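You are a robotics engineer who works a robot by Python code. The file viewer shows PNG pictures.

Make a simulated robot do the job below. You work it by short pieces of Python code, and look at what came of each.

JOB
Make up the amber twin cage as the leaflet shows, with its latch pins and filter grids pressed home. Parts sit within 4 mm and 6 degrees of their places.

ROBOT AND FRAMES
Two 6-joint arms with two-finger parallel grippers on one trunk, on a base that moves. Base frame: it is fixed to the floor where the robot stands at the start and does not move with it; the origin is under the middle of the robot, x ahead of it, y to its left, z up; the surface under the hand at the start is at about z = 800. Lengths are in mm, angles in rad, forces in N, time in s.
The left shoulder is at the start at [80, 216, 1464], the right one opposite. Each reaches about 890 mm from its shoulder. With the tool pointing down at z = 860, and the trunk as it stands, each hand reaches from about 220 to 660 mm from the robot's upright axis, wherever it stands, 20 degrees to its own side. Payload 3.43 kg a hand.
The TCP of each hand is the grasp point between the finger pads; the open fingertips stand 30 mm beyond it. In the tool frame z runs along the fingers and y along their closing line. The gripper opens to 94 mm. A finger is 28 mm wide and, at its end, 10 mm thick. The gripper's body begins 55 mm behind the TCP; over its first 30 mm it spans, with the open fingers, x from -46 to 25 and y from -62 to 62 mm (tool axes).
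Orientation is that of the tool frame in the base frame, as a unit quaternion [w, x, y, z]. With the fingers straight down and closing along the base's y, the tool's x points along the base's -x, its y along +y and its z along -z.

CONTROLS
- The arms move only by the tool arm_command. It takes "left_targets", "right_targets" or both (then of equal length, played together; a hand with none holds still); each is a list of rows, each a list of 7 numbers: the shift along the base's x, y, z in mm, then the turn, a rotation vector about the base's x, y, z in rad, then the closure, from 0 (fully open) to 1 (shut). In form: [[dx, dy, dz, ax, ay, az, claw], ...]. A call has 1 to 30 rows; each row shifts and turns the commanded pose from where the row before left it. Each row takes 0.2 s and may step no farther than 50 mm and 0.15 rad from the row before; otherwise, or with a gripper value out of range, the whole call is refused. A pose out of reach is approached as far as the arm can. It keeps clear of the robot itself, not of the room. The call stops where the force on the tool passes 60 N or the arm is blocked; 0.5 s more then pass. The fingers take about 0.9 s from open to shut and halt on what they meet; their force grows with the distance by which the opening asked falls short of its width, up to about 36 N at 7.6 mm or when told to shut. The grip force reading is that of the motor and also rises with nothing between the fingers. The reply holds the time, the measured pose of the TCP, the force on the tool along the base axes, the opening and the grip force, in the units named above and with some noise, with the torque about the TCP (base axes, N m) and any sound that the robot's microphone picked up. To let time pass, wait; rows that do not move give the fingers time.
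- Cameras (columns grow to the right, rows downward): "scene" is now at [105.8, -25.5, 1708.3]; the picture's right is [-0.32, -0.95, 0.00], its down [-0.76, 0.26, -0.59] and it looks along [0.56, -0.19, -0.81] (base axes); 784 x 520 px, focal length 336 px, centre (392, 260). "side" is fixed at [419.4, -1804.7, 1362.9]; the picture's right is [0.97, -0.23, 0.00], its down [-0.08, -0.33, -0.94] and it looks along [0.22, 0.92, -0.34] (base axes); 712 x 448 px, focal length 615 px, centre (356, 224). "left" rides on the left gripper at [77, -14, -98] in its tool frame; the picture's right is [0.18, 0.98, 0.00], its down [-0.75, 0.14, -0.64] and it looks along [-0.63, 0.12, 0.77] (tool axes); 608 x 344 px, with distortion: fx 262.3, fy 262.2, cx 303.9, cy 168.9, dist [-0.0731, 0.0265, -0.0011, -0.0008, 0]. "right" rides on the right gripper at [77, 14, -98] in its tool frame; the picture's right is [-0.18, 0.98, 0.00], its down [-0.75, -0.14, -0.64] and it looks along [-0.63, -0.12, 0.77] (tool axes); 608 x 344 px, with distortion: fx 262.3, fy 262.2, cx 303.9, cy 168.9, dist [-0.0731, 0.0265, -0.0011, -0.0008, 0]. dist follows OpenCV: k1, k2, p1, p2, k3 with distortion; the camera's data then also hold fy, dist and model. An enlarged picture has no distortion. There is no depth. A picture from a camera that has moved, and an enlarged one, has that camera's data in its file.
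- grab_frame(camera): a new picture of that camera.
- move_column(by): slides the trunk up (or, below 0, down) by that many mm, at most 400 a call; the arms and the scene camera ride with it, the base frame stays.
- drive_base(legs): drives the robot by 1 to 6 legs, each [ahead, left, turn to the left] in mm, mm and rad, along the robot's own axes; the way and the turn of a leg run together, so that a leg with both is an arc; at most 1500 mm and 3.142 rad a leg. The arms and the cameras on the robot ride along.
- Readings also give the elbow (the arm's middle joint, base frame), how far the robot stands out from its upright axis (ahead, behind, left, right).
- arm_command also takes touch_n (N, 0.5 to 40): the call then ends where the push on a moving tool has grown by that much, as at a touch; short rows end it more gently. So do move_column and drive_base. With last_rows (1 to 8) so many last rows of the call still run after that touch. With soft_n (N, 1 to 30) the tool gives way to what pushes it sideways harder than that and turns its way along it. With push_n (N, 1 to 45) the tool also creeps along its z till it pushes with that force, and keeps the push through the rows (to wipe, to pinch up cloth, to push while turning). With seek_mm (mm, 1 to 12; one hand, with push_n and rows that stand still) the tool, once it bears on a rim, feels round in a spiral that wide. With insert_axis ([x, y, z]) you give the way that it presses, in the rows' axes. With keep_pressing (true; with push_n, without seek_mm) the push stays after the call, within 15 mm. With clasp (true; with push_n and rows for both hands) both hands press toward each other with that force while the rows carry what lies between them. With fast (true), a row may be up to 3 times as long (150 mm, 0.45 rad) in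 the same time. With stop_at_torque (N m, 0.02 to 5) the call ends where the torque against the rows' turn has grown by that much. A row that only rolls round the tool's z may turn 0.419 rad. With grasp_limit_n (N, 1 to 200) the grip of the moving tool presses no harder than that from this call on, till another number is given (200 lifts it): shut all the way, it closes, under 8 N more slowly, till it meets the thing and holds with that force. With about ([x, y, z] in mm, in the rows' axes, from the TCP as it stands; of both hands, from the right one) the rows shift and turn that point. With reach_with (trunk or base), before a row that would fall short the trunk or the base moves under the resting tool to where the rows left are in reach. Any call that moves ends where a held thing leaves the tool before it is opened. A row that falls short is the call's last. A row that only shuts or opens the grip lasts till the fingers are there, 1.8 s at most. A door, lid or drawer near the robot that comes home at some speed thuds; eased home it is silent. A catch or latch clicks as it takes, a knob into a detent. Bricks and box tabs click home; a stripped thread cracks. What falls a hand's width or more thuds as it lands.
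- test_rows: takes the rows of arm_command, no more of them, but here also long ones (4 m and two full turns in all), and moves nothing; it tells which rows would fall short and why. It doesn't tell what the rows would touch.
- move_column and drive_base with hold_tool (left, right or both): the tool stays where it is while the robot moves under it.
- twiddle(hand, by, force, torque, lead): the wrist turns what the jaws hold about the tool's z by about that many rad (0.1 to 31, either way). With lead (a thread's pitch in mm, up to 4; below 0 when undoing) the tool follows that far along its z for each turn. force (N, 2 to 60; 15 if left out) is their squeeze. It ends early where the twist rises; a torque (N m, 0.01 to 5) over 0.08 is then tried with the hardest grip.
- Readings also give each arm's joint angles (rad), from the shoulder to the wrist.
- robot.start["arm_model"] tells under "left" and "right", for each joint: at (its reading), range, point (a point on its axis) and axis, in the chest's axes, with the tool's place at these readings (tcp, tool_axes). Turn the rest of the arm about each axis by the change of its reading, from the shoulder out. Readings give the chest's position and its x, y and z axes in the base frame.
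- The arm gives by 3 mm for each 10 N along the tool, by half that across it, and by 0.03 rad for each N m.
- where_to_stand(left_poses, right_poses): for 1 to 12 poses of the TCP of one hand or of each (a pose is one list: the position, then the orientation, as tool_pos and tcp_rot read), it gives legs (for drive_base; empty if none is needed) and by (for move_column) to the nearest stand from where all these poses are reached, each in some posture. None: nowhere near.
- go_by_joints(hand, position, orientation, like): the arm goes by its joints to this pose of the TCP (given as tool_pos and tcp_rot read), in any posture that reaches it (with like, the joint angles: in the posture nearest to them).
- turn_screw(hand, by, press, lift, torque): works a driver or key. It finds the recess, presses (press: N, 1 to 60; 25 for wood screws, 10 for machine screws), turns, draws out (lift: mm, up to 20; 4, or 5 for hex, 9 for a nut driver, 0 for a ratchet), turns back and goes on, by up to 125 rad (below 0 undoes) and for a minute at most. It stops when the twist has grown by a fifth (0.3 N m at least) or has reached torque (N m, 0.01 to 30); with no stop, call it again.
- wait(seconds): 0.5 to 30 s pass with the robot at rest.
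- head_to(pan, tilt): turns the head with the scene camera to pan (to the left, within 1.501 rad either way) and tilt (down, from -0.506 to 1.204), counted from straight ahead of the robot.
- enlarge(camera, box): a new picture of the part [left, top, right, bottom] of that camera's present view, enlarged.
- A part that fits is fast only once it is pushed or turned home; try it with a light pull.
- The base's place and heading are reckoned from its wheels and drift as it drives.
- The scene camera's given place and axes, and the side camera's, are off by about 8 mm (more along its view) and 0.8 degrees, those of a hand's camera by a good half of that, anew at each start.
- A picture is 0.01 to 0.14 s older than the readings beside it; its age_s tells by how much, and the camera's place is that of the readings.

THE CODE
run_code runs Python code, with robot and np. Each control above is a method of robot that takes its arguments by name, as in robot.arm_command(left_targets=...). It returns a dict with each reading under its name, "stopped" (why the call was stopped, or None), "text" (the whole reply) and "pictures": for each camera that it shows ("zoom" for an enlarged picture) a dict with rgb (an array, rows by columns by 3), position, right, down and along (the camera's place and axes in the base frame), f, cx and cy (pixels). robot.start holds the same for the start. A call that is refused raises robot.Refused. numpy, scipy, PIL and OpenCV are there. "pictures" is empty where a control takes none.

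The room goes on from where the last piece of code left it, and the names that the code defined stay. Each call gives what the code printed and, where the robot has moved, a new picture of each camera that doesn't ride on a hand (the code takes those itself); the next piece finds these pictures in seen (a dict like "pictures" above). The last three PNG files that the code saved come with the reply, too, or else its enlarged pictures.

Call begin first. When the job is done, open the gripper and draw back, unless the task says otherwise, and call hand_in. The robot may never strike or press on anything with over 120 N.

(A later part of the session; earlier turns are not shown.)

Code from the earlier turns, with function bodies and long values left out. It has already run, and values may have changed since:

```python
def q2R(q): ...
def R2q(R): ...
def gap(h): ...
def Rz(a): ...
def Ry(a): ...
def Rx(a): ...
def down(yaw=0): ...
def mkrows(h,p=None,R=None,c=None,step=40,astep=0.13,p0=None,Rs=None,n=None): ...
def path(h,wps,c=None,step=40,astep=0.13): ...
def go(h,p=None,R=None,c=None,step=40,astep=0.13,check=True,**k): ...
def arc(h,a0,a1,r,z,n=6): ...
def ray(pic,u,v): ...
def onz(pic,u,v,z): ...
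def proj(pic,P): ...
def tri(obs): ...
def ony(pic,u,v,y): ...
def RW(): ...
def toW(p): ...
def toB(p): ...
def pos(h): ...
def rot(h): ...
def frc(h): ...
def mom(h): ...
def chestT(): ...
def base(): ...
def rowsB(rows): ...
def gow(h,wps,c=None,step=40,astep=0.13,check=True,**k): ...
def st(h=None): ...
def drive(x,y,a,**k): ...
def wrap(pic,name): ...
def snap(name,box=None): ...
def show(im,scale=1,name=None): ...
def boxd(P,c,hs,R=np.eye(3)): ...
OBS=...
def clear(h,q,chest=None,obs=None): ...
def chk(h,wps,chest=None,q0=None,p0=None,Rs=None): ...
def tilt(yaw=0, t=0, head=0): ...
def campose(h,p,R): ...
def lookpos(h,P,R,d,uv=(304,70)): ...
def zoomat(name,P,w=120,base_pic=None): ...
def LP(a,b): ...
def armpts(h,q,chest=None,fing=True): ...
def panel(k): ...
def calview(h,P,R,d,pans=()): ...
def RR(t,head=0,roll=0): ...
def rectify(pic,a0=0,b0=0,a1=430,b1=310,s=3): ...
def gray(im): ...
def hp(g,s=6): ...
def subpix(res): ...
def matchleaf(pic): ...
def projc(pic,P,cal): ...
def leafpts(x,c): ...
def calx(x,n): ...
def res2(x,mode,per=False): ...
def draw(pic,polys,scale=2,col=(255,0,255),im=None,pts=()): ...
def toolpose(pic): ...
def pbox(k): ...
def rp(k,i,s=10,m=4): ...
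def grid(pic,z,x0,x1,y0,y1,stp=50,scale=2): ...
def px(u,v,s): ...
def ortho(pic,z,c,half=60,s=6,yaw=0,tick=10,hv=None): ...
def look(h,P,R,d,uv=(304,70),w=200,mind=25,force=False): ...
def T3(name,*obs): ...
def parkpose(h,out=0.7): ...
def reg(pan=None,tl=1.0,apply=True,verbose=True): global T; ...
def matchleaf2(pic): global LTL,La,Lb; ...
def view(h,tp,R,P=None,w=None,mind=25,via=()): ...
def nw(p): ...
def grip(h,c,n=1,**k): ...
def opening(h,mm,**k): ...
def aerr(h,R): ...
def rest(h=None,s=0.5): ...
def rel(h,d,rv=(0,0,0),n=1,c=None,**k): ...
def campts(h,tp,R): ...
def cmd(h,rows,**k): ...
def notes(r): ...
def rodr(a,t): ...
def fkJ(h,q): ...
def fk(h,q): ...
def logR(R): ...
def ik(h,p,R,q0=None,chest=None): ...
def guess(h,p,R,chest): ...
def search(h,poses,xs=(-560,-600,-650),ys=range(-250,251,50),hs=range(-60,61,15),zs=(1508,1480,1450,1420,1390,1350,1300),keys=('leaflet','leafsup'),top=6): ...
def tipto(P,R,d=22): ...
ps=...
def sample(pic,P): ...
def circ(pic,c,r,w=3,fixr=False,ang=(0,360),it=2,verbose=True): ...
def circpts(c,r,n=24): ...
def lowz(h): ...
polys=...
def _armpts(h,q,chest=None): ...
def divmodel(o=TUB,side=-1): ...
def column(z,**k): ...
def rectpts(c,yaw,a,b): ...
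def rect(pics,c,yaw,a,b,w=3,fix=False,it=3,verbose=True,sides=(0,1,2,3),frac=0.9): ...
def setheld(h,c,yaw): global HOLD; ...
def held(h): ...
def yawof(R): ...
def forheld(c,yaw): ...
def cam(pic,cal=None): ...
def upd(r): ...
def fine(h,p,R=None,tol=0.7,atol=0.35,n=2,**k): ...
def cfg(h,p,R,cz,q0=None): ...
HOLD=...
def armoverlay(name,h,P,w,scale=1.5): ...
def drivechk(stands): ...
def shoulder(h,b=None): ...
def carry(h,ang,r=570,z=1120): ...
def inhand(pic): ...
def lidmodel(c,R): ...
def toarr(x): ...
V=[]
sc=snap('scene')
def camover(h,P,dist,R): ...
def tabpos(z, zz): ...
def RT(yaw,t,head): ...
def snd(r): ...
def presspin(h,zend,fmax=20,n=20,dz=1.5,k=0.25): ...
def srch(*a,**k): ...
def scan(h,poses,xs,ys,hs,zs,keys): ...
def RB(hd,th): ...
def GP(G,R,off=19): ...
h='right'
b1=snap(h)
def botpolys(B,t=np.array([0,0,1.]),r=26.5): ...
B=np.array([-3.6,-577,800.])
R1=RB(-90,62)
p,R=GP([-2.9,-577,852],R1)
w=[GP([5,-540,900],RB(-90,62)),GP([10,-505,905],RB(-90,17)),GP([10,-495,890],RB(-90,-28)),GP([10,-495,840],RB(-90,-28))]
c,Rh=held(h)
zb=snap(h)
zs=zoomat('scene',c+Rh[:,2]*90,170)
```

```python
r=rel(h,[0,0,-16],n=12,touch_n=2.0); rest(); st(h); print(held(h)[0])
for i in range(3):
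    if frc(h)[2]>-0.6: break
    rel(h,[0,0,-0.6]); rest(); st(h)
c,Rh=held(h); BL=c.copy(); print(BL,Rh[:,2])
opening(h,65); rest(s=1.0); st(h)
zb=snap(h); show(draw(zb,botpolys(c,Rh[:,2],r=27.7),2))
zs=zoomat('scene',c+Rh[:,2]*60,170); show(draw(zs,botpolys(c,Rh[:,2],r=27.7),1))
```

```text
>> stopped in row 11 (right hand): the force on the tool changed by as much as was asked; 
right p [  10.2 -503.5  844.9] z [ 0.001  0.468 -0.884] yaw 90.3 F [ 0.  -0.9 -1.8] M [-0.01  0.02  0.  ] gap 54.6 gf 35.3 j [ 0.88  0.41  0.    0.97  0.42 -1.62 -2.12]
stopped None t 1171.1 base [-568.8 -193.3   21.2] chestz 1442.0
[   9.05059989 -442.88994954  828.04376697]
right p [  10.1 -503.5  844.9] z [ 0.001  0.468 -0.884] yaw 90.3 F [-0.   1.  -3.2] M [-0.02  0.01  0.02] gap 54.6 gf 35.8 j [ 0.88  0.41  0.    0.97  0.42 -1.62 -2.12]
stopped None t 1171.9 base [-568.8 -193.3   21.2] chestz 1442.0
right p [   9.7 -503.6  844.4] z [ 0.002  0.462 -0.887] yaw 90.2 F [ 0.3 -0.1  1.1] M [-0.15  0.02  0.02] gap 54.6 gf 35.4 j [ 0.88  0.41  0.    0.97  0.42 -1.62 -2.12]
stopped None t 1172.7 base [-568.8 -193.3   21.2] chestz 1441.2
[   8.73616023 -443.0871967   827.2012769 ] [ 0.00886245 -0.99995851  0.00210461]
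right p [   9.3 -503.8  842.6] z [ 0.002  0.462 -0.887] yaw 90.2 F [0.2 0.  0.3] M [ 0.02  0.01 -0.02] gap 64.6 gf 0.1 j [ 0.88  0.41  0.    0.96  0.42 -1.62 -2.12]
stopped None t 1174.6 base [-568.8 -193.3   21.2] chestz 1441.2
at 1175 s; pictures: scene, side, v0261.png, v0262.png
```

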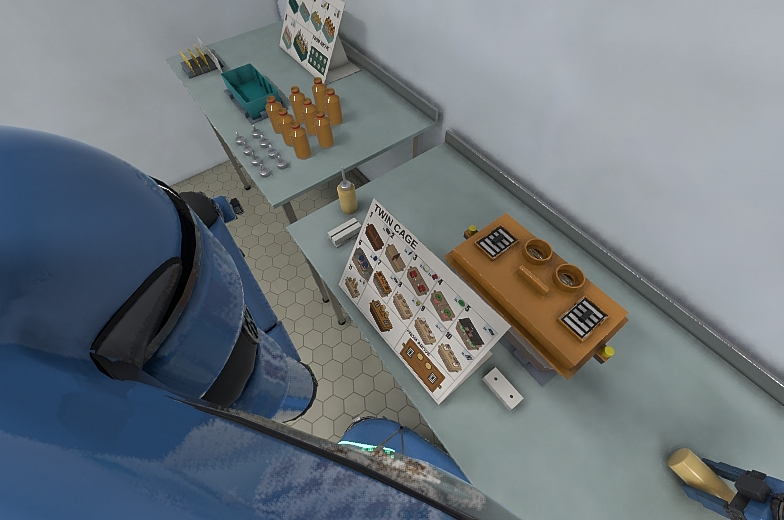

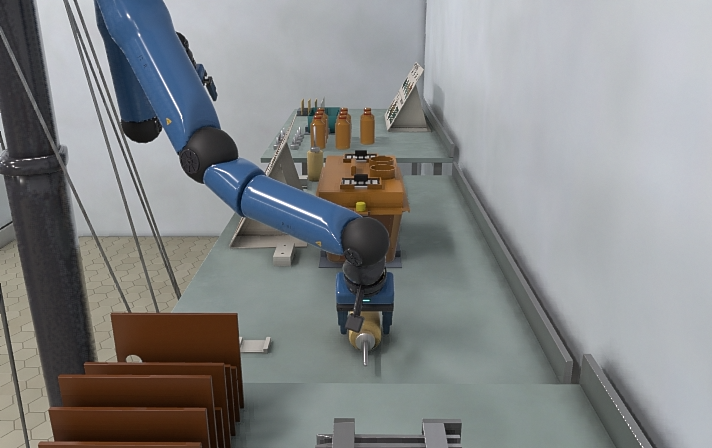

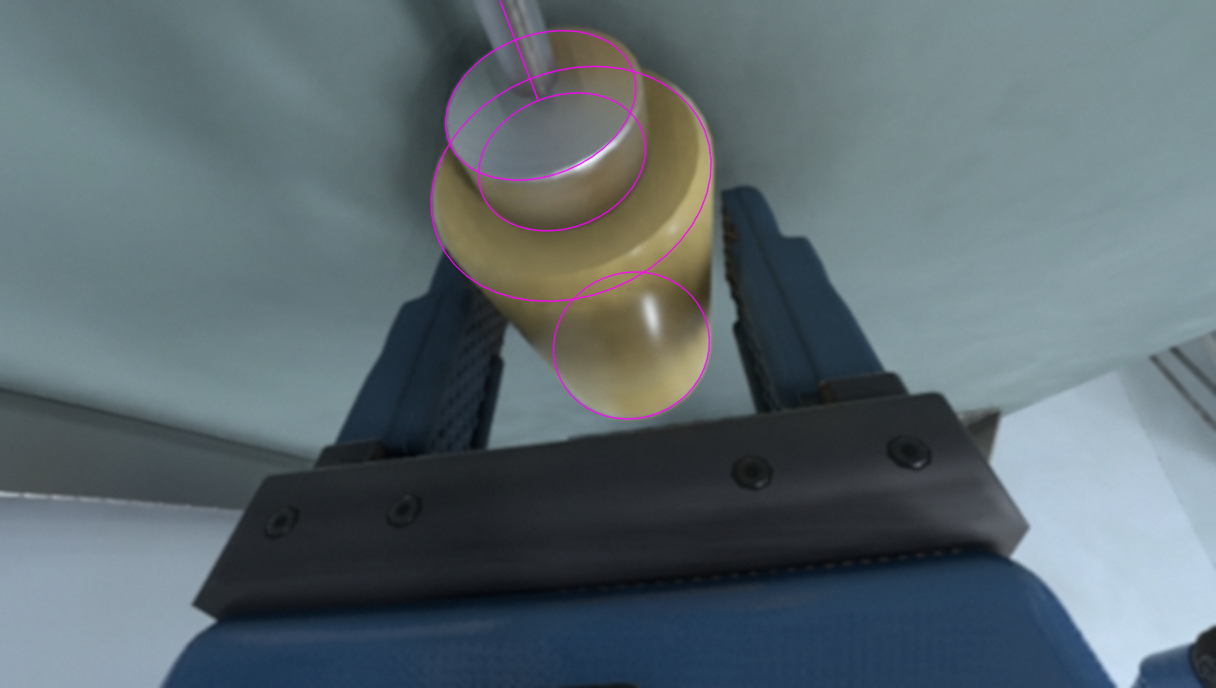

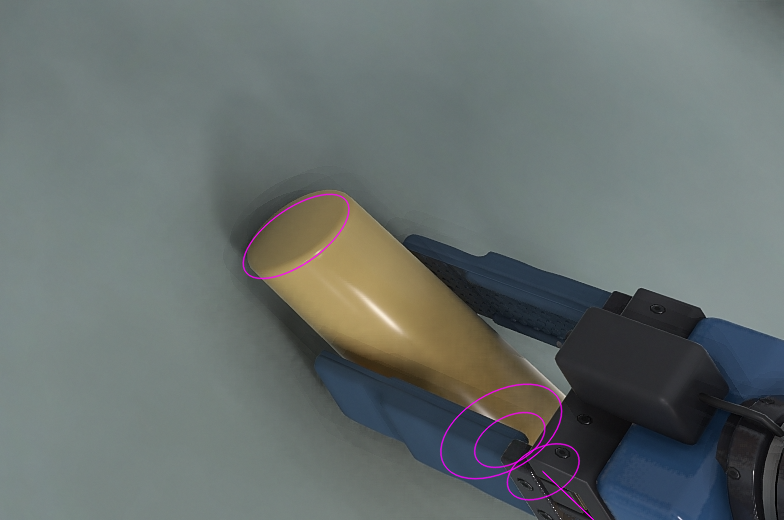

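```python
opening(h,70)
w=[GP([9.8,-495+31*f,828],RB(-89.7,-28+78*f)) for f in np.linspace(0.125,1,8)]
print(chk(h,w)); gow(h,w,astep=0.09); rest(s=1.0); st(h)
zb=snap(h); show(draw(zb,botpolys(BL,Rh[:,2],r=27.7),2))
zs=snap('side',[320,280,420,380]); show(zs['rgb'])
```

```text
(0.0, {'table': 14, 'top': 54, 'tabs': 32}, array([ 0.2 ,  0.28,  0.  ,  0.98, -0.86, -1.5 , -1.23]))
right p [   9.7 -448.8  842.1] z [ 0.004 -0.761 -0.649] yaw 90.1 F [-0.3 -0.7 -0.7] M [-0.04 -0.01  0.01] gap 69.4 gf 0.1 j [ 0.2   0.27  0.    1.   -0.85 -1.5  -1.24]
stopped None t 1179.9 base [-568.8 -193.3   21.2] chestz 1441.2
at 1180 s; pictures: scene, side, v0263.png, v0264.png
```

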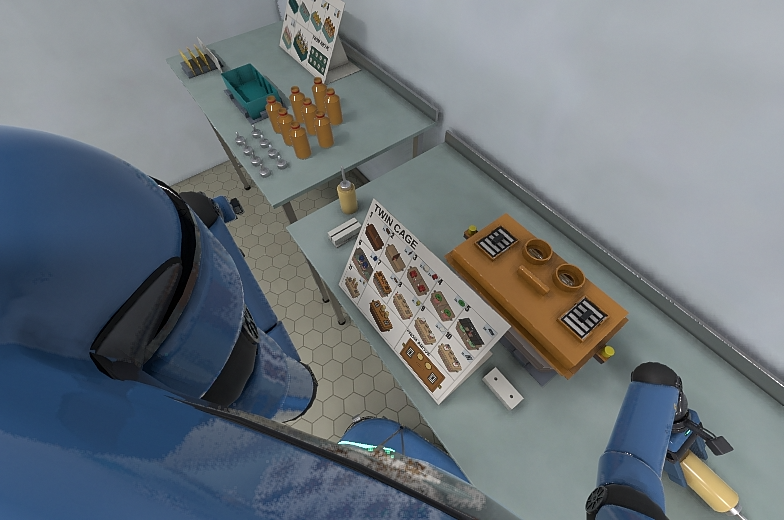

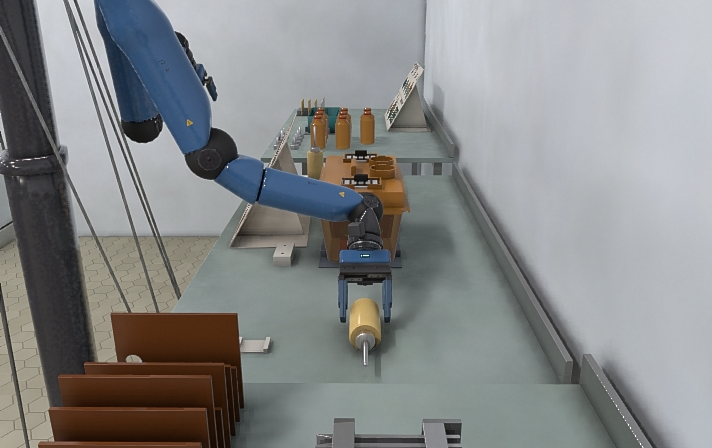

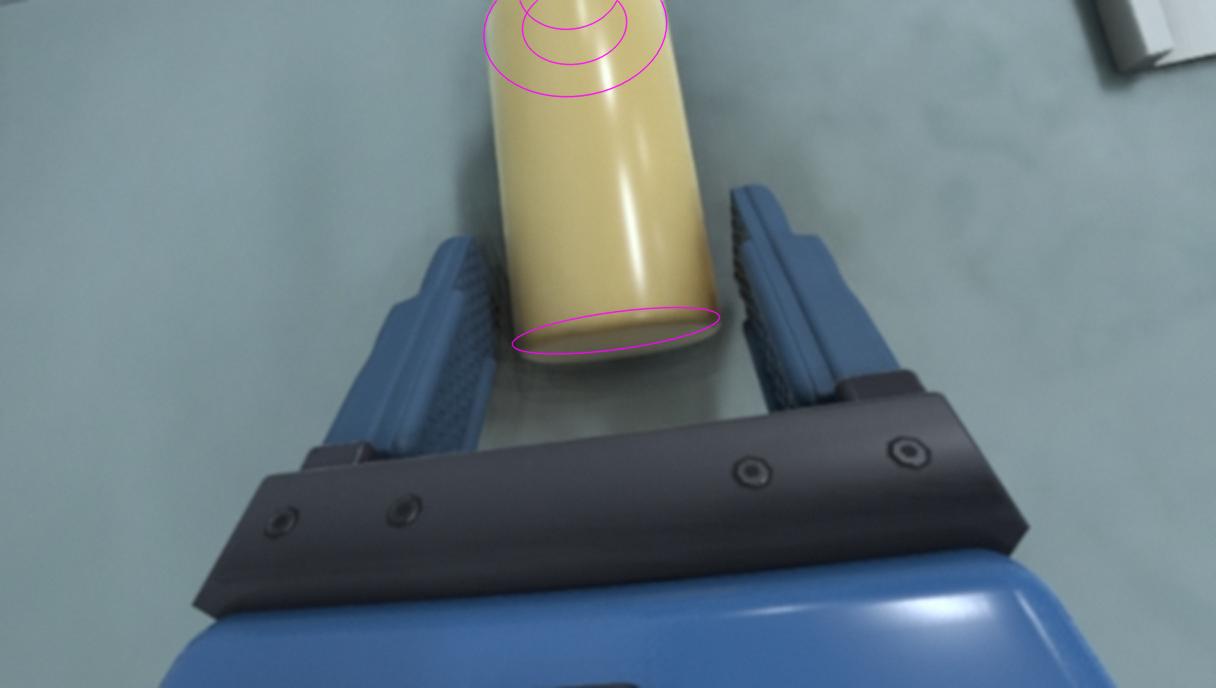

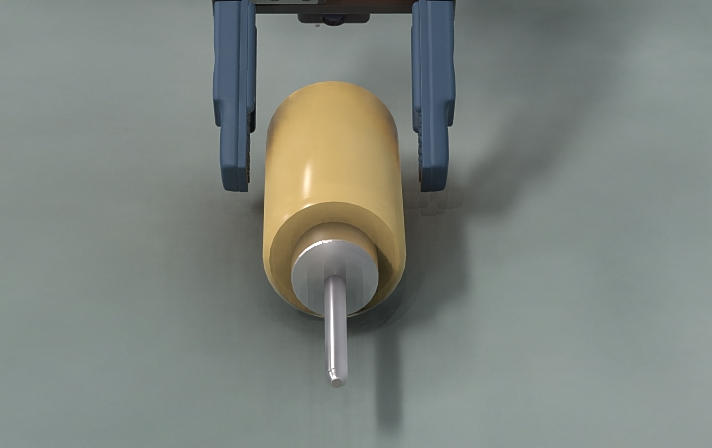

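```python
rel(h,[0,0,-1.3]); grip(h,1,grasp_limit_n=200); rest(); st(h)
def fitbot(pic,B0,t0,r=27.8,ss=(15,90),verbose=True):
    # fit lateral offset and yaw from both silhouette edges for a bottle lying level
    import scipy.optimize as so
    from scipy.ndimage import map_coordinates
    img=pic['rgb'].astype(float); Y=(img[...,0]+img[...,1])/2-img[...,2]
    cam=CAMPOS(pic)
    return None
Tb=np.array([0.005,-1,0.]); Tb/=np.linalg.norm(Tb)
Bb=np.array([8.8,-443.0,827.9])
zb0=snap(h); show(ortho(zb0,827.9,[9,-490],half=60,s=7,tick=5))
Rb=np.c_[np.cross([0,0,1.],Tb),[0,0,1.],Tb]; print(np.linalg.det(Rb))
HOLD['t']=rot(h).T@(Bb-pos(h)); HOLD['R']=rot(h).T@Rb; print(HOLD)
rel(h,[0,0,30],n=3); rest(s=1.0); st(h)
zb1=snap(h); c,Rh=held(h); show(draw(zb1,botpolys(c,Rh[:,2],r=27.8),2))
```

```text
right p [   9.9 -449.1  840.8] z [ 0.004 -0.761 -0.649] yaw 90.1 F [ 0.7 -0.3  0.8] M [0.   0.03 0.04] gap 54.2 gf 35.8 j [ 0.2   0.28  0.    0.99 -0.85 -1.5  -1.23]
stopped None t 1182.1 base [-568.8 -193.3   21.2] chestz 1441.2
1.0
{'t': array([-13.73142527,   1.13257038,   3.75821114]), 'R': array([[-0.00478756,  0.76072483,  0.64905687],
       [-0.99998836, -0.00403058, -0.00265207],
       [ 0.00059858, -0.64906201,  0.76073527]])}
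right p [   8.3 -449.8  870.2] z [ 0.003 -0.76  -0.65 ] yaw 90.1 F [ 0.5  0.3 -1.9] M [ 0.16 -0.01  0.01] gap 54.2 gf 35.1 j [ 0.21  0.23  0.    1.16 -0.85 -1.57 -1.32]
stopped None t 1184.1 base [-568.8 -193.3   21.2] chestz 1441.2
at 1184 s; pictures: scene, side, v0265.png, v0266.png
```

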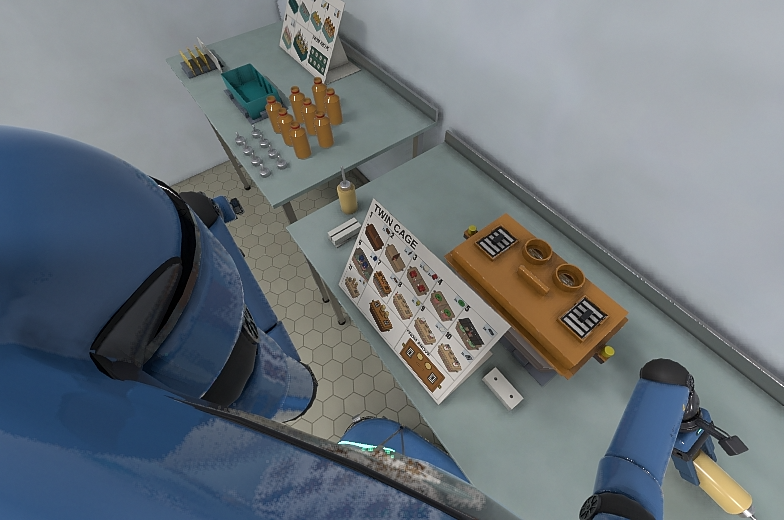

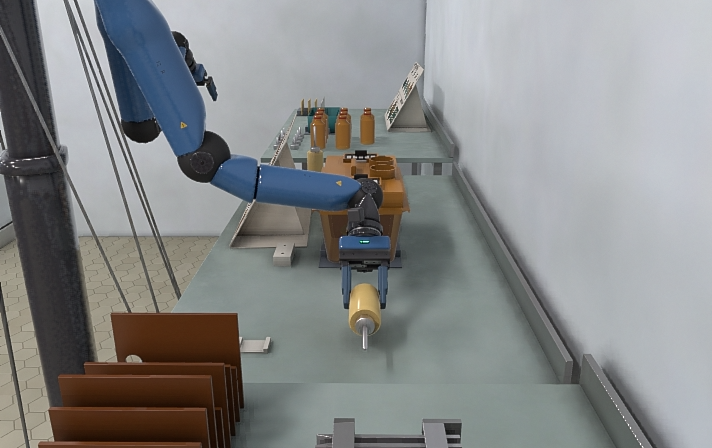

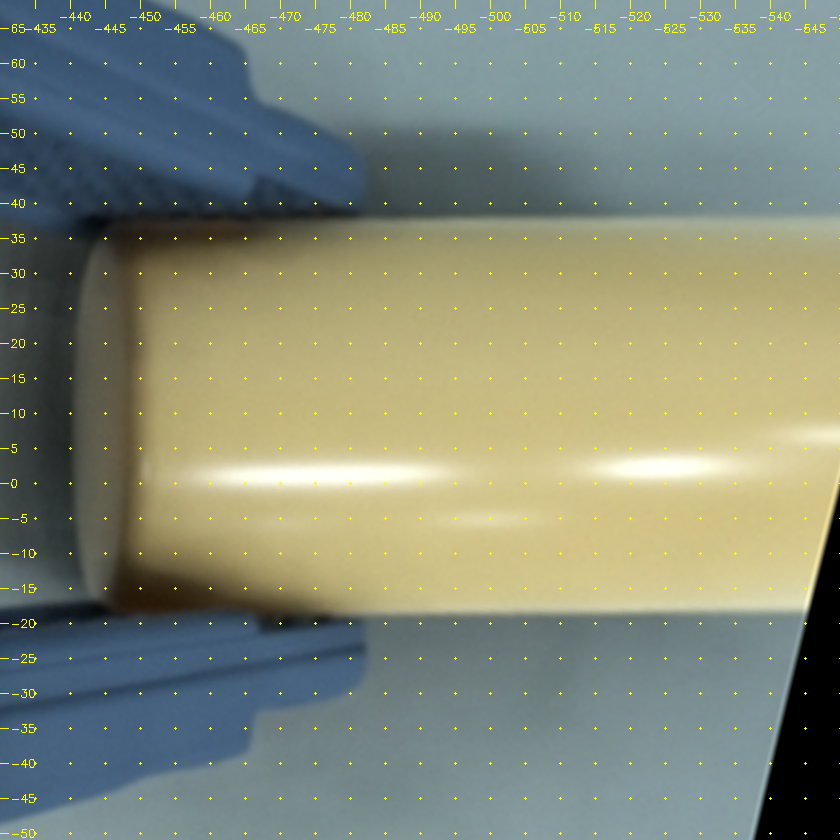

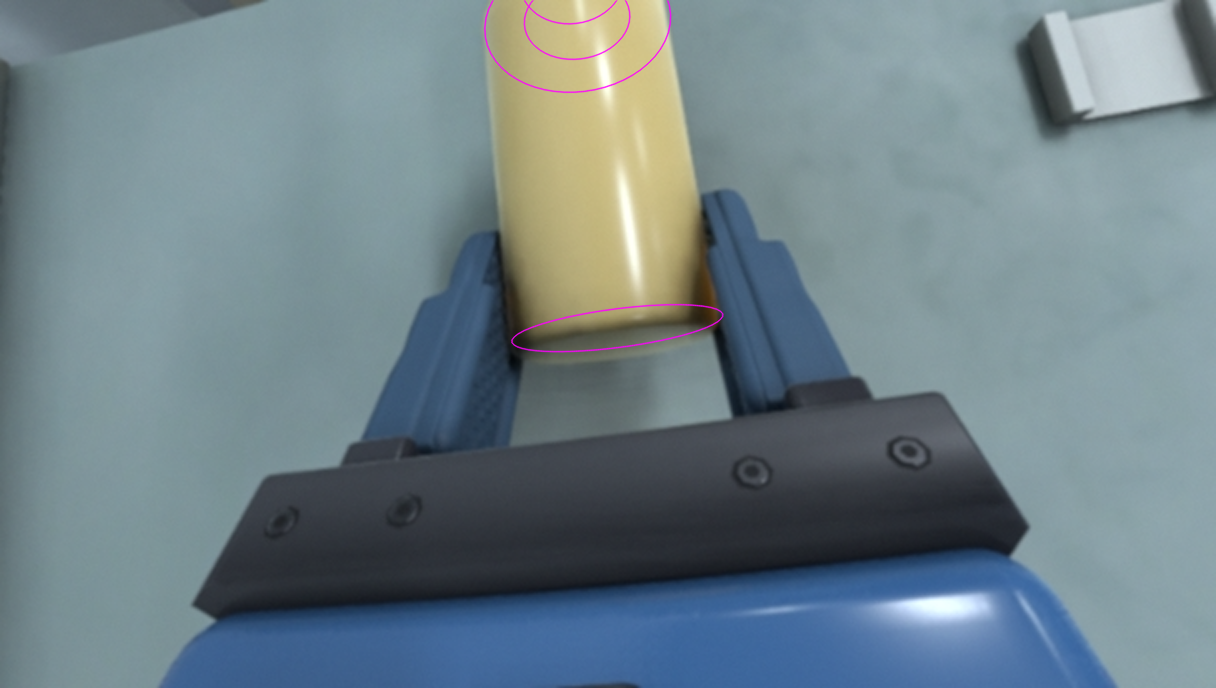

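```python
import inspect
st('right'); st('left'); print(base()); print(HOLD); print(held('right')); print(OBS)
```

```text
right p [   8.3 -449.8  870.2] z [ 0.003 -0.76  -0.65 ] yaw 90.1 F [ 0.5  0.3 -1.9] M [ 0.16 -0.01  0.01] gap 54.2 gf 35.1 j [ 0.21  0.23  0.    1.16 -0.85 -1.57 -1.32]
stopped None t 1184.1 base [-568.8 -193.3   21.2] chestz 1441.2
left p [-522.8  490.7 1112.6] z [ 0.072  0.678 -0.732] yaw 84.2 F [ 0.2  0.1 -0.4] M [ 0.01  0.01 -0.01] gap 93.8 gf 0.1 j [ 1.1   0.04  0.    2.25  0.01 -1.54 -0.  ]
stopped None t 1184.1 base [-568.8 -193.3   21.2] chestz 1441.2
[-568.81455763 -193.32075591   21.17741474]
{'t': array([-13.73142527,   1.13257038,   3.75821114]), 'R': array([[-0.00478756,  0.76072483,  0.64905687],
       [-0.99998836, -0.00403058, -0.00265207],
       [ 0.00059858, -0.64906201,  0.76073527]])}
(array([   7.20896318, -443.77009165,  857.30523282]), array([[ 0.99998955,  0.00142663,  0.00434385],
       [ 0.00434545, -0.00112255, -0.99998993],
       [-0.00142174,  0.99999835, -0.00112874]]))
{'leaflet': (array([-260.75726047,  149.32890001,  933.62209596]), [154, 215, 2], array([[-0.49844782,  0.0451651 , -0.86574239],
       [-0.02490939, -0.99897579, -0.03777429],
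       [-0.86656177,  0.0027366 ,  0.49906234]])), 'leafsup': (array([-209.11661147,  150.05349982,  880.        ]), [50, 190, 80], array([[ 0.99818769, -0.06017748,  0.        ],
       [ 0.06017748,  0.99818769,  0.        ],
       [ 0.        ,  0.        ,  1.        ]])), 'table': (array([-18.57257353,  -1.80817937, 785.        ]), [350, 650, 15], array([[ 0.99986254, -0.01657987,  0.        ],
       [ 0.01657987,  0.99986254,  0.        ],
       [ 0.        ,  0.        ,  1.        ]])), 'wall': (array([ 393.37079482,    5.02272633, 1200.        ]), [20, 2000, 600], array([[ 0.99986254, -0.01657987,  0.        ],
       [ 0.01657987,  0.99986254,  0.        ],
       [ 0.        ,  0.        ,  1.        ]])), 'tub': ([0, 0, 872], [100, 188, 70], array([[1., 0., 0.],
       [0., 1., 0.],
       [0., 0., 1.]])), 'botL': (array([-159.33668909,  585.93875918,  893.        ]), [28, 28, 93], array([[ 0.99986254, -0.01657987,  0.        ],
       [ 0.01657987,  0.99986254,  0.        ],
       [ 0.        ,  0.        ,  1.        ]])), 'top': ([0, 0, 955], [106, 192, 35], array([[1., 0., 0.],
       [0., 1., 0.],
       [0., 0., 1.]])), 'rack': ([-220, -900, 900], [90, 125, 100], array([[1., 0., 0.],
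       [0., 1., 0.],
       [0., 0., 1.]])), 'rail': ([335, 0, 825], [12, 650, 25], array([[1., 0., 0.],
       [0., 1., 0.],
       [0., 0., 1.]])), 'tabL2': ([-20, 1100, 890], [350, 380, 90], array([[1., 0., 0.],
       [0., 1., 0.],
       [0., 0., 1.]])), 'rings': ([51, 0, 990], [32, 76, 16], array([[1., 0., 0.],
       [0., 1., 0.],
       [0., 0., 1.]])), 'tabs': ([0, 0, 943], [15, 215, 20], array([[1., 0., 0.],
       [0., 1., 0.],
       [0., 0., 1.]])), 'knobs': ([0, 0, 993], [24, 135, 13], array([[1., 0., 0.],
       [0., 1., 0.],
       [0., 0., 1.]]))}
at 1184 s; pictures: none, as the robot has not moved
```

```python
h='right'
HOLD['t']=np.array([-13.73,0.6,3.76])
def BP(B,R): return (np.array(B,float)-R@HOLD['t'],R)
th0=np.degrees(np.arctan2(HOLD['R'][0,2],HOLD['R'][2,2])); print(th0)
def RV(hd): return RB(hd+180,-th0)   # tool points toward heading hd, bottle vertical
print((RV(50)@HOLD['R'])[:,2])
RINGR=np.array([51.9,-43.9])
b0=base()
for cz in (1441,1505):
  ch=[b0[0],b0[1],cz,b0[2]]
  for hd in (20,36,50,65,90):
    wps=[BP([7,-444,960],RB(-90,50))]+[BP([7,-444+i*8,960+i*25],RB(-90,50-i*(50+th0)/6)) for i in range(1,7)]
    wps+= [BP([20,-330,1180],RV((90+hd)/2)),BP([30,-260,1225],RV(hd)),BP([*RINGR,1225],RV(hd))]
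    e1=chk(h,wps,ch)
    e2=chk(h,wps+[BP([*RINGR,1079],RV(hd))],ch)
    print(cz,hd,e1,e2)
```

```text
40.470703468900744
[ 0.00203161 -0.00170472 -0.99999648]
1441 20 (94.2, {'tabs': 57}, array([-0.32,  0.51,  0.  ,  1.99, -0.22, -1.82,  0.21])) (94.2, {'top': 56, 'rings': 40, 'tabs': 57, 'knobs': 41}, array([-0.32,  0.28,  0.  ,  1.82, -0.22, -1.42,  0.29]))
1441 36 (94.2, {'tabs': 57}, array([-0.22,  0.5 ,  0.  ,  2.01,  0.03, -1.81, -0.02])) (94.2, {'top': 56, 'rings': 40, 'tabs': 57, 'knobs': 40}, array([-0.22,  0.26,  0.  ,  1.84,  0.02, -1.39, -0.03]))
1441 50 (94.2, {'tabs': 57}, array([-0.14,  0.51,  0.  ,  1.99,  0.24, -1.82, -0.22])) (94.2, {'top': 56, 'rings': 40, 'tabs': 57, 'knobs': 40}, array([-0.14,  0.28,  0.  ,  1.81,  0.24, -1.42, -0.32]))
1441 65 (94.2, {'tabs': 57}, array([-0.06,  0.55,  0.  ,  1.91,  0.45, -1.85, -0.44])) (94.2, {'top': 56, 'rings': 42, 'tabs': 57, 'knobs': 40}, array([-0.06,  0.33,  0.  ,  1.74,  0.43, -1.5 , -0.6 ]))
1441 90 (101.5, {'tabs': 57}, array([ 0.01,  0.66,  0.  ,  1.7 ,  0.72, -1.96, -0.8 ])) (101.5, {'top': 56, 'rings': 43, 'tabs': 57, 'knobs': 40}, array([ 0.01,  0.46,  0.  ,  1.52,  0.66, -1.67, -1.04]))
1505 20 (40.7, {'tabs': 57}, array([-0.32,  0.39,  0.  ,  1.94, -0.22, -1.65,  0.24])) (40.7, {'top': 56, 'rings': 40, 'tabs': 57, 'knobs': 41}, array([-0.32,  0.22,  0.  ,  1.68, -0.23, -1.23,  0.34]))
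1505 36 (40.7, {'tabs': 57}, array([-0.22,  0.38,  0.  ,  1.96,  0.02, -1.63, -0.03])) (40.7, {'top': 56, 'rings': 40, 'tabs': 57, 'knobs': 40}, array([-0.22,  0.21,  0.  ,  1.7 ,  0.03, -1.2 , -0.04]))
1505 50 (40.7, {'tabs': 57}, array([-0.14,  0.39,  0.  ,  1.93,  0.23, -1.65, -0.26])) (40.7, {'top': 56, 'rings': 40, 'tabs': 57, 'knobs': 40}, array([-0.14,  0.23,  0.  ,  1.68,  0.25, -1.24, -0.36]))
1505 65 (40.7, {'tabs': 57}, array([-0.06,  0.44,  0.  ,  1.86,  0.44, -1.7 , -0.51])) (40.7, {'top': 56, 'rings': 42, 'tabs': 57, 'knobs': 40}, array([-0.06,  0.28,  0.  ,  1.6 ,  0.45, -1.33, -0.68]))
1505 90 (59.5, {'tabs': 57}, array([ 0.01,  0.56,  0.  ,  1.65,  0.68, -1.84, -0.9 ])) (59.5, {'top': 56, 'rings': 43, 'tabs': 57, 'knobs': 40}, array([ 0.01,  0.43,  0.  ,  1.38,  0.65, -1.53, -1.15]))
at 1184 s; pictures: none, as the robot has not moved
```

```python
ch=[b0[0],b0[1],1505,b0[2]]
print([ (j['range']) for j in robot.start['arm_model']['right']['joints']] if 'joints' in robot.start['arm_model']['right'] else robot.start['arm_model']['right'])
def scan(h,wps,ch,q=None):
    for w in wps:
        q,e=ik(h,w[0],w[1],q,ch); print(np.round(w[0]),round(e,1),q.round(2),{k:round(v) for k,v in clear(h,q,ch).items() if v<50})
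hd=40
wps=[BP([7,-444,960],RB(-90,50))]+[BP([7,-444+i*8,960+i*25],RB(-90,50-i*(50+th0)/6)) for i in range(1,7)]
wps+= [BP([20,-330,1180],RV((90+hd)/2)),BP([30,-260,1225],RV(hd)),BP([*RINGR,1225],RV(hd))]
scan(h,wps,ch)
```

```text
{'at': [0.65956, 0.17331, 0.0, 1.80537, 0.00052, -1.97833, -0.65764], 'range': [[-1.8675, 1.8675], [-1.15192, 2.16421], [0.0, 0.0], [0.03491, 2.56563], [-2.86234, 2.86234], [-2.00713, 2.00713], [-3.00197, 3.00197]], 'point': [[79.7, -215.5, 102.1], [79.7, -215.5, 0.3], [94.5, -227.0, -106.8], [158.0, -276.2, -350.3], [243.3, -342.3, -344.0], [399.9, -463.8, -258.3], [400.0, -463.8, -328.3]], 'axis': [[0.0002, -0.0001, -1.0], [-0.6127, -0.7903, 0.0], [0.0, 0.0, 0.0], [-0.6127, -0.7903, 0.0], [0.7254, -0.5624, 0.3969], [-0.6126, -0.7904, -0.0005], [0.0009, 0.0, -1.0]], 'slides': [False, False, False, False, False, False, False], 'tcp': [400.1, -463.8, -463.3], 'tool_axes': [[-1.0, 0.0016, -0.0009], [0.0016, 1.0, 0.0], [0.0009, 0.0, -1.0]]}
[   8. -450.  973.] 0.0 [ 0.2   0.22  0.    1.29 -0.86 -1.66 -1.42] {}
[   8. -445.  996.] 0.0 [ 0.28  0.19  0.    1.52 -0.62 -1.74 -1.58] {}
[   8. -440. 1018.] 0.0 [ 0.38  0.2   0.    1.65 -0.36 -1.83 -1.68] {}
[   8. -433. 1040.] 0.0 [ 0.49  0.23  0.    1.72 -0.09 -1.94 -1.72] {}
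[   8. -426. 1061.] 8.5 [ 0.6   0.27  0.    1.73  0.2  -2.01 -1.71] {}
[   8. -418. 1083.] 31.1 [ 0.69  0.3   0.    1.7   0.49 -2.01 -1.66] {}
[   8. -409. 1104.] 40.7 [ 0.77  0.33  0.    1.63  0.78 -2.01 -1.6 ] {}
[  15. -342. 1174.] 0.0 [ 0.62  0.22  0.    2.02  0.76 -1.96 -0.98] {}
[  21. -269. 1219.] 0.0 [ 0.34  0.18  0.    2.26  0.43 -1.83 -0.42] {}
[  42.  -53. 1219.] 0.0 [-0.2   0.38  0.    1.96  0.09 -1.63 -0.09] {}
at 1184 s; pictures: none, as the robot has not moved
```

```python
hd=40
def mk(dh,dx,dy,z1):
    return [BP([7,-444,930],RB(-90,50))]+[BP([7+dx*i/6,-444+dy*i/6,930+(z1-930)*i/6],RB(-90+dh*(i/6)**2,50-i*(50+th0)/6)) for i in range(1,7)]
for a in [(-40,0,50,1060),(-50,-30,60,1060),(-50,-60,60,1080),(-30,-60,60,1060)]:
    print(a); scan(h,mk(*a),ch)
```

```text
(-40, 0, 50, 1060)
[   8. -450.  943.] 0.0 [ 0.2   0.24  0.    1.17 -0.86 -1.59 -1.34] {}
[   7. -445.  963.] 0.0 [ 0.28  0.2   0.    1.4  -0.61 -1.66 -1.5 ] {}
[   7. -439.  982.] 0.0 [ 0.38  0.2   0.    1.54 -0.35 -1.75 -1.56] {}
[   5. -432. 1000.] 0.0 [ 0.49  0.21  0.    1.62 -0.09 -1.83 -1.54] {}
[   3. -424. 1018.] 0.0 [ 0.6   0.19  0.    1.69  0.19 -1.86 -1.43] {}
[   1. -415. 1036.] 0.0 [ 0.7   0.14  0.    1.77  0.45 -1.81 -1.28] {}
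[  -1. -404. 1054.] 0.0 [ 0.77  0.03  0.    1.87  0.67 -1.63 -1.14] {}
(-50, -30, 60, 1060)
[   8. -450.  943.] 0.0 [ 0.2   0.24  0.    1.17 -0.86 -1.59 -1.34] {}
[   2. -443.  963.] 0.0 [ 0.28  0.19  0.    1.42 -0.61 -1.67 -1.49] {}
[  -4. -436.  982.] 0.0 [ 0.37  0.18  0.    1.57 -0.35 -1.77 -1.54] {}
[ -10. -427. 1000.] 0.0 [ 0.48  0.17  0.    1.68 -0.09 -1.85 -1.49] {}
[ -18. -417. 1018.] 0.0 [ 0.59  0.13  0.    1.78  0.19 -1.87 -1.34] {}
[ -25. -406. 1036.] 0.0 [ 0.69  0.03  0.    1.9   0.43 -1.78 -1.16] {}
[ -32. -393. 1054.] 0.0 [ 0.75 -0.12  0.    2.03  0.61 -1.53 -0.99] {}
(-50, -60, 60, 1080)
[   8. -450.  943.] 0.0 [ 0.2   0.24  0.    1.17 -0.86 -1.59 -1.34] {}
[  -3. -443.  966.] 0.0 [ 0.27  0.18  0.    1.45 -0.61 -1.68 -1.5 ] {}
[ -14. -436.  988.] 0.0 [ 0.37  0.15  0.    1.62 -0.35 -1.8  -1.55] {}
[ -25. -427. 1010.] 0.0 [ 0.48  0.13  0.    1.75 -0.09 -1.89 -1.49] {}
[ -38. -417. 1031.] 0.0 [ 0.6   0.08  0.    1.88  0.19 -1.92 -1.34] {}
[ -50. -406. 1053.] 0.0 [ 0.71 -0.02  0.    2.01  0.44 -1.84 -1.15] {}
[ -62. -393. 1074.] 0.0 [ 0.79 -0.19  0.    2.15  0.62 -1.6  -0.98] {}
(-30, -60, 60, 1060)
[   8. -450.  943.] 0.0 [ 0.2   0.24  0.    1.17 -0.86 -1.59 -1.34] {}
[  -3. -443.  963.] 0.0 [ 0.27  0.17  0.    1.44 -0.61 -1.67 -1.5 ] {}
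[ -13. -436.  982.] 0.0 [ 0.37  0.14  0.    1.61 -0.35 -1.77 -1.58] {}
[ -24. -427. 1000.] 0.0 [ 0.48  0.13  0.    1.73 -0.09 -1.86 -1.58] {}
[ -36. -418. 1018.] 0.0 [ 0.6   0.09  0.    1.82  0.19 -1.91 -1.51] {}
[ -47. -407. 1036.] 0.0 [ 0.72  0.03  0.    1.89  0.47 -1.89 -1.4 ] {}
[ -59. -395. 1054.] 0.0 [ 0.83 -0.07  0.    1.97  0.72 -1.78 -1.31] {}
at 1184 s; pictures: none, as the robot has not moved
```

```python
column(1505); st(h)
wps=mk(-45,-10,55,1070)
r=gow(h,wps,step=30,astep=0.10); st(h); print(held(h)[0].round(1),held(h)[1][:,2].round(3))
p=snap('right'); show(draw(p,botpolys(held(h)[0],held(h)[1][:,2],27.8),2),1)
```

```text
right p [   8.9 -449.7  934.1] z [ 0.002 -0.758 -0.652] yaw 90.0 F [-0.5  0.2 -2.1] M [ 0.13 -0.04  0.  ] gap 54.2 gf 35.8 j [ 0.21  0.23  0.    1.15 -0.85 -1.57 -1.32]
stopped None t 1185.4 base [-568.8 -193.3   21.2] chestz 1505.8
right p [ -11.4 -398.7 1063.8] z [ 0.455  0.457 -0.764] yaw 45.2 F [ 1.   0.2 -2.7] M [-0.03 -0.02  0.03] gap 54.2 gf 35.7 j [ 0.77 -0.04  0.    1.98  0.64 -1.61 -1.05]
stopped None t 1190.3 base [-568.8 -193.3   21.2] chestz 1505.8
[  -2.7 -389.1 1069.8] [-0.001 -0.006 -1.   ]
at 1190 s; pictures: scene, side, v0267.png
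```

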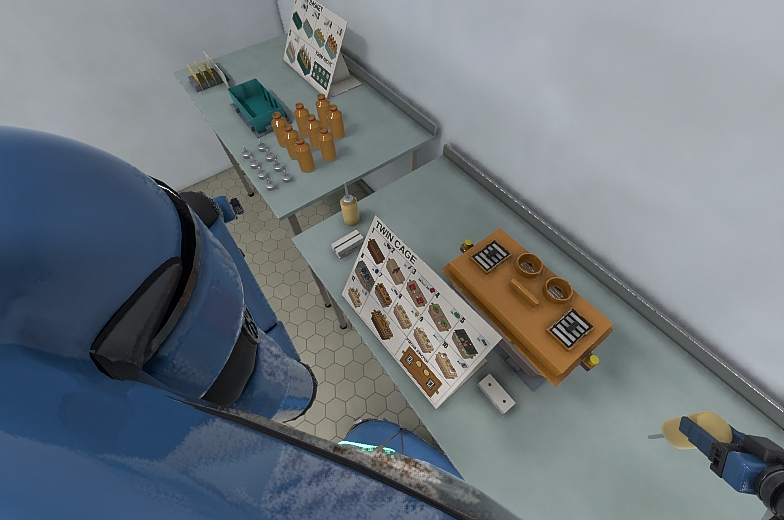

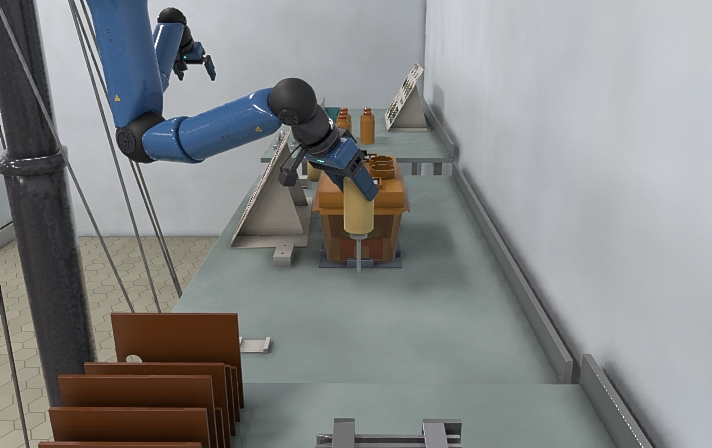

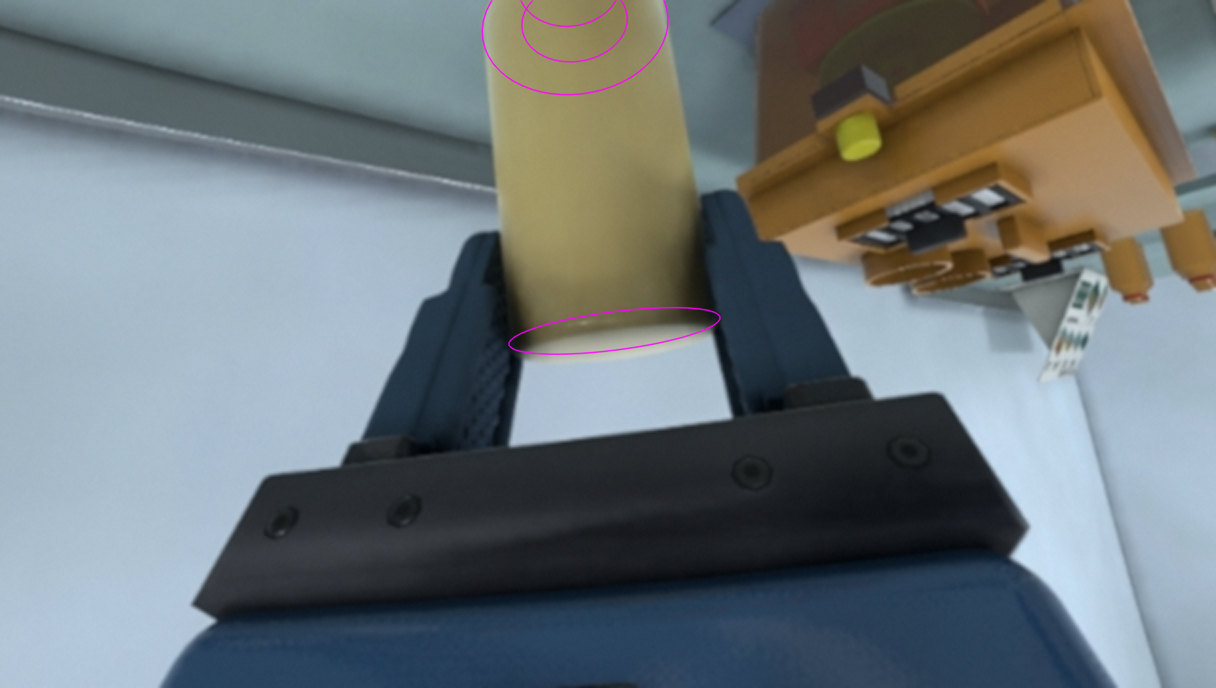

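```python
hd=40
wps=[BP([15,-335,1170],RV(hd)),BP([30,-270,1225],RV(hd)),BP([*RINGR,1225],RV(hd))]
print(chk(h,wps))
r=gow(h,wps,step=35); st(h)
B,Rb=held(h); print(B.round(1),Rb[:,2].round(4))
upd(robot.head_to(pan=-0.1,tilt=0.85)); rest(0.5)
sc=snap('scene'); ps=zoomat('scene',[*RINGR,1080],200,sc)
pd=snap('side',[320,85,440,200])
polys=botpolys(B,Rb[:,2],27.8)
an=np.linspace(0,2*np.pi,49); ringp=lambda c,z,r=28.75: np.c_[c[0]+r*np.cos(an),c[1]+r*np.sin(an),0*an+z]
show(draw(ps,polys+[ringp(RINGR,1004)],1.5),1); show(draw(pd,polys+[ringp(RINGR,1004)],1.5),1)
```

```text
(0.0, {}, array([-0.2 ,  0.37,  0.  ,  1.97,  0.08, -1.64, -0.09]))
right p [  41.4  -50.7 1218.8] z [ 0.499  0.415 -0.761] yaw 39.8 F [ 0.4 -0.4 -2.7] M [-0.03  0.01  0.03] gap 54.3 gf 36.0 j [-0.2   0.37  0.    1.97  0.08 -1.64 -0.09]
stopped None t 1193.7 base [-568.8 -193.3   21.2] chestz 1505.8
[  50.9  -42.  1224.8] [ 0.0023 -0.0028 -1.    ]
Traceback (most recent call last):
  File "code229", line 6, in <module>
    upd(robot.head_to(pan=-0.1,tilt=0.85)); rest(0.5)
                                            ~~~~^^^^^
  File "code36", line 16, in rest
    if h: return frc(h)
                 ~~~^^^
  File "code11", line 8, in frc
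    def frc(h): return RW().T@np.array(S['last'][h+'_contact_force'],float)
                                                 ~^~~~~~~~~~~~~~~~~
TypeError: unsupported operand type(s) for +: 'float' and 'str'
at 1196 s; pictures: scene, side
```

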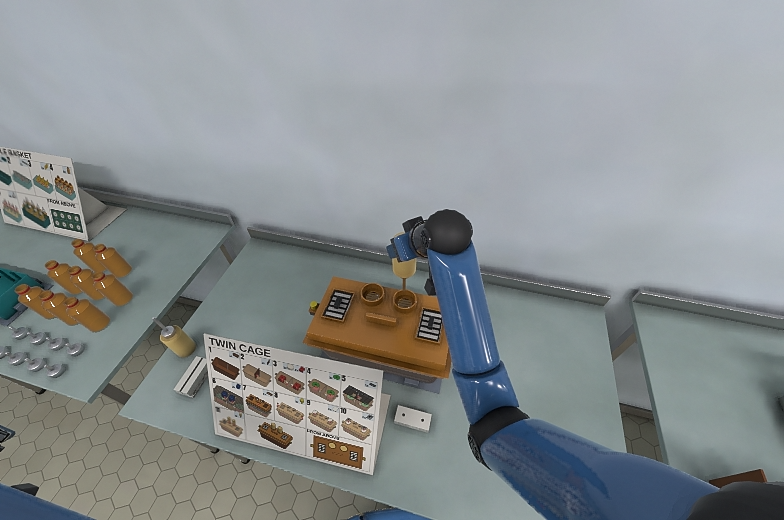

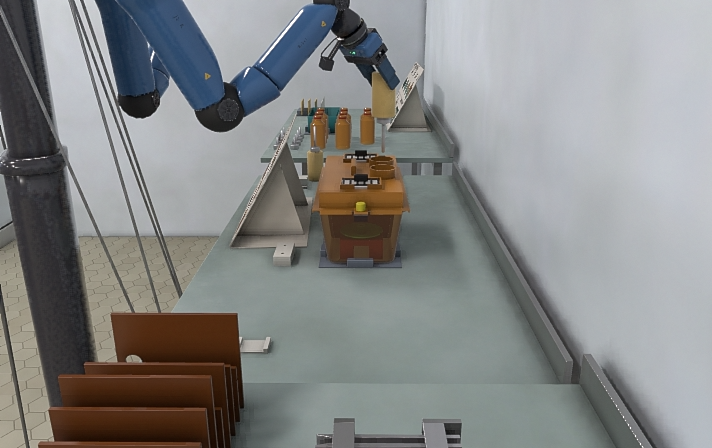

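```python
r=go(h,*BP([*RINGR,1205],RV(hd))); 
B,Rb=held(h); print(B.round(1),Rb[:,2].round(4))
sc=snap('scene'); ps=zoomat('scene',[*RINGR,1060],130,sc)
pd=snap('side',[315,100,450,185])
polys=botpolys(B,Rb[:,2],27.8)
an=np.linspace(0,2*np.pi,49); ringp=lambda c,z,r=28.75: np.c_[c[0]+r*np.cos(an),c[1]+r*np.sin(an),0*an+z]
show(draw(ps,polys+[ringp(RINGR,1004)],1.5),1); show(draw(pd,polys+[ringp(RINGR,1004)],1.5),1)
```

```text
[  52.5  -45.2 1203.8] [ 0.0023 -0.0028 -1.    ]
at 1196 s; pictures: scene, side, v0268.png, v0269.png
```

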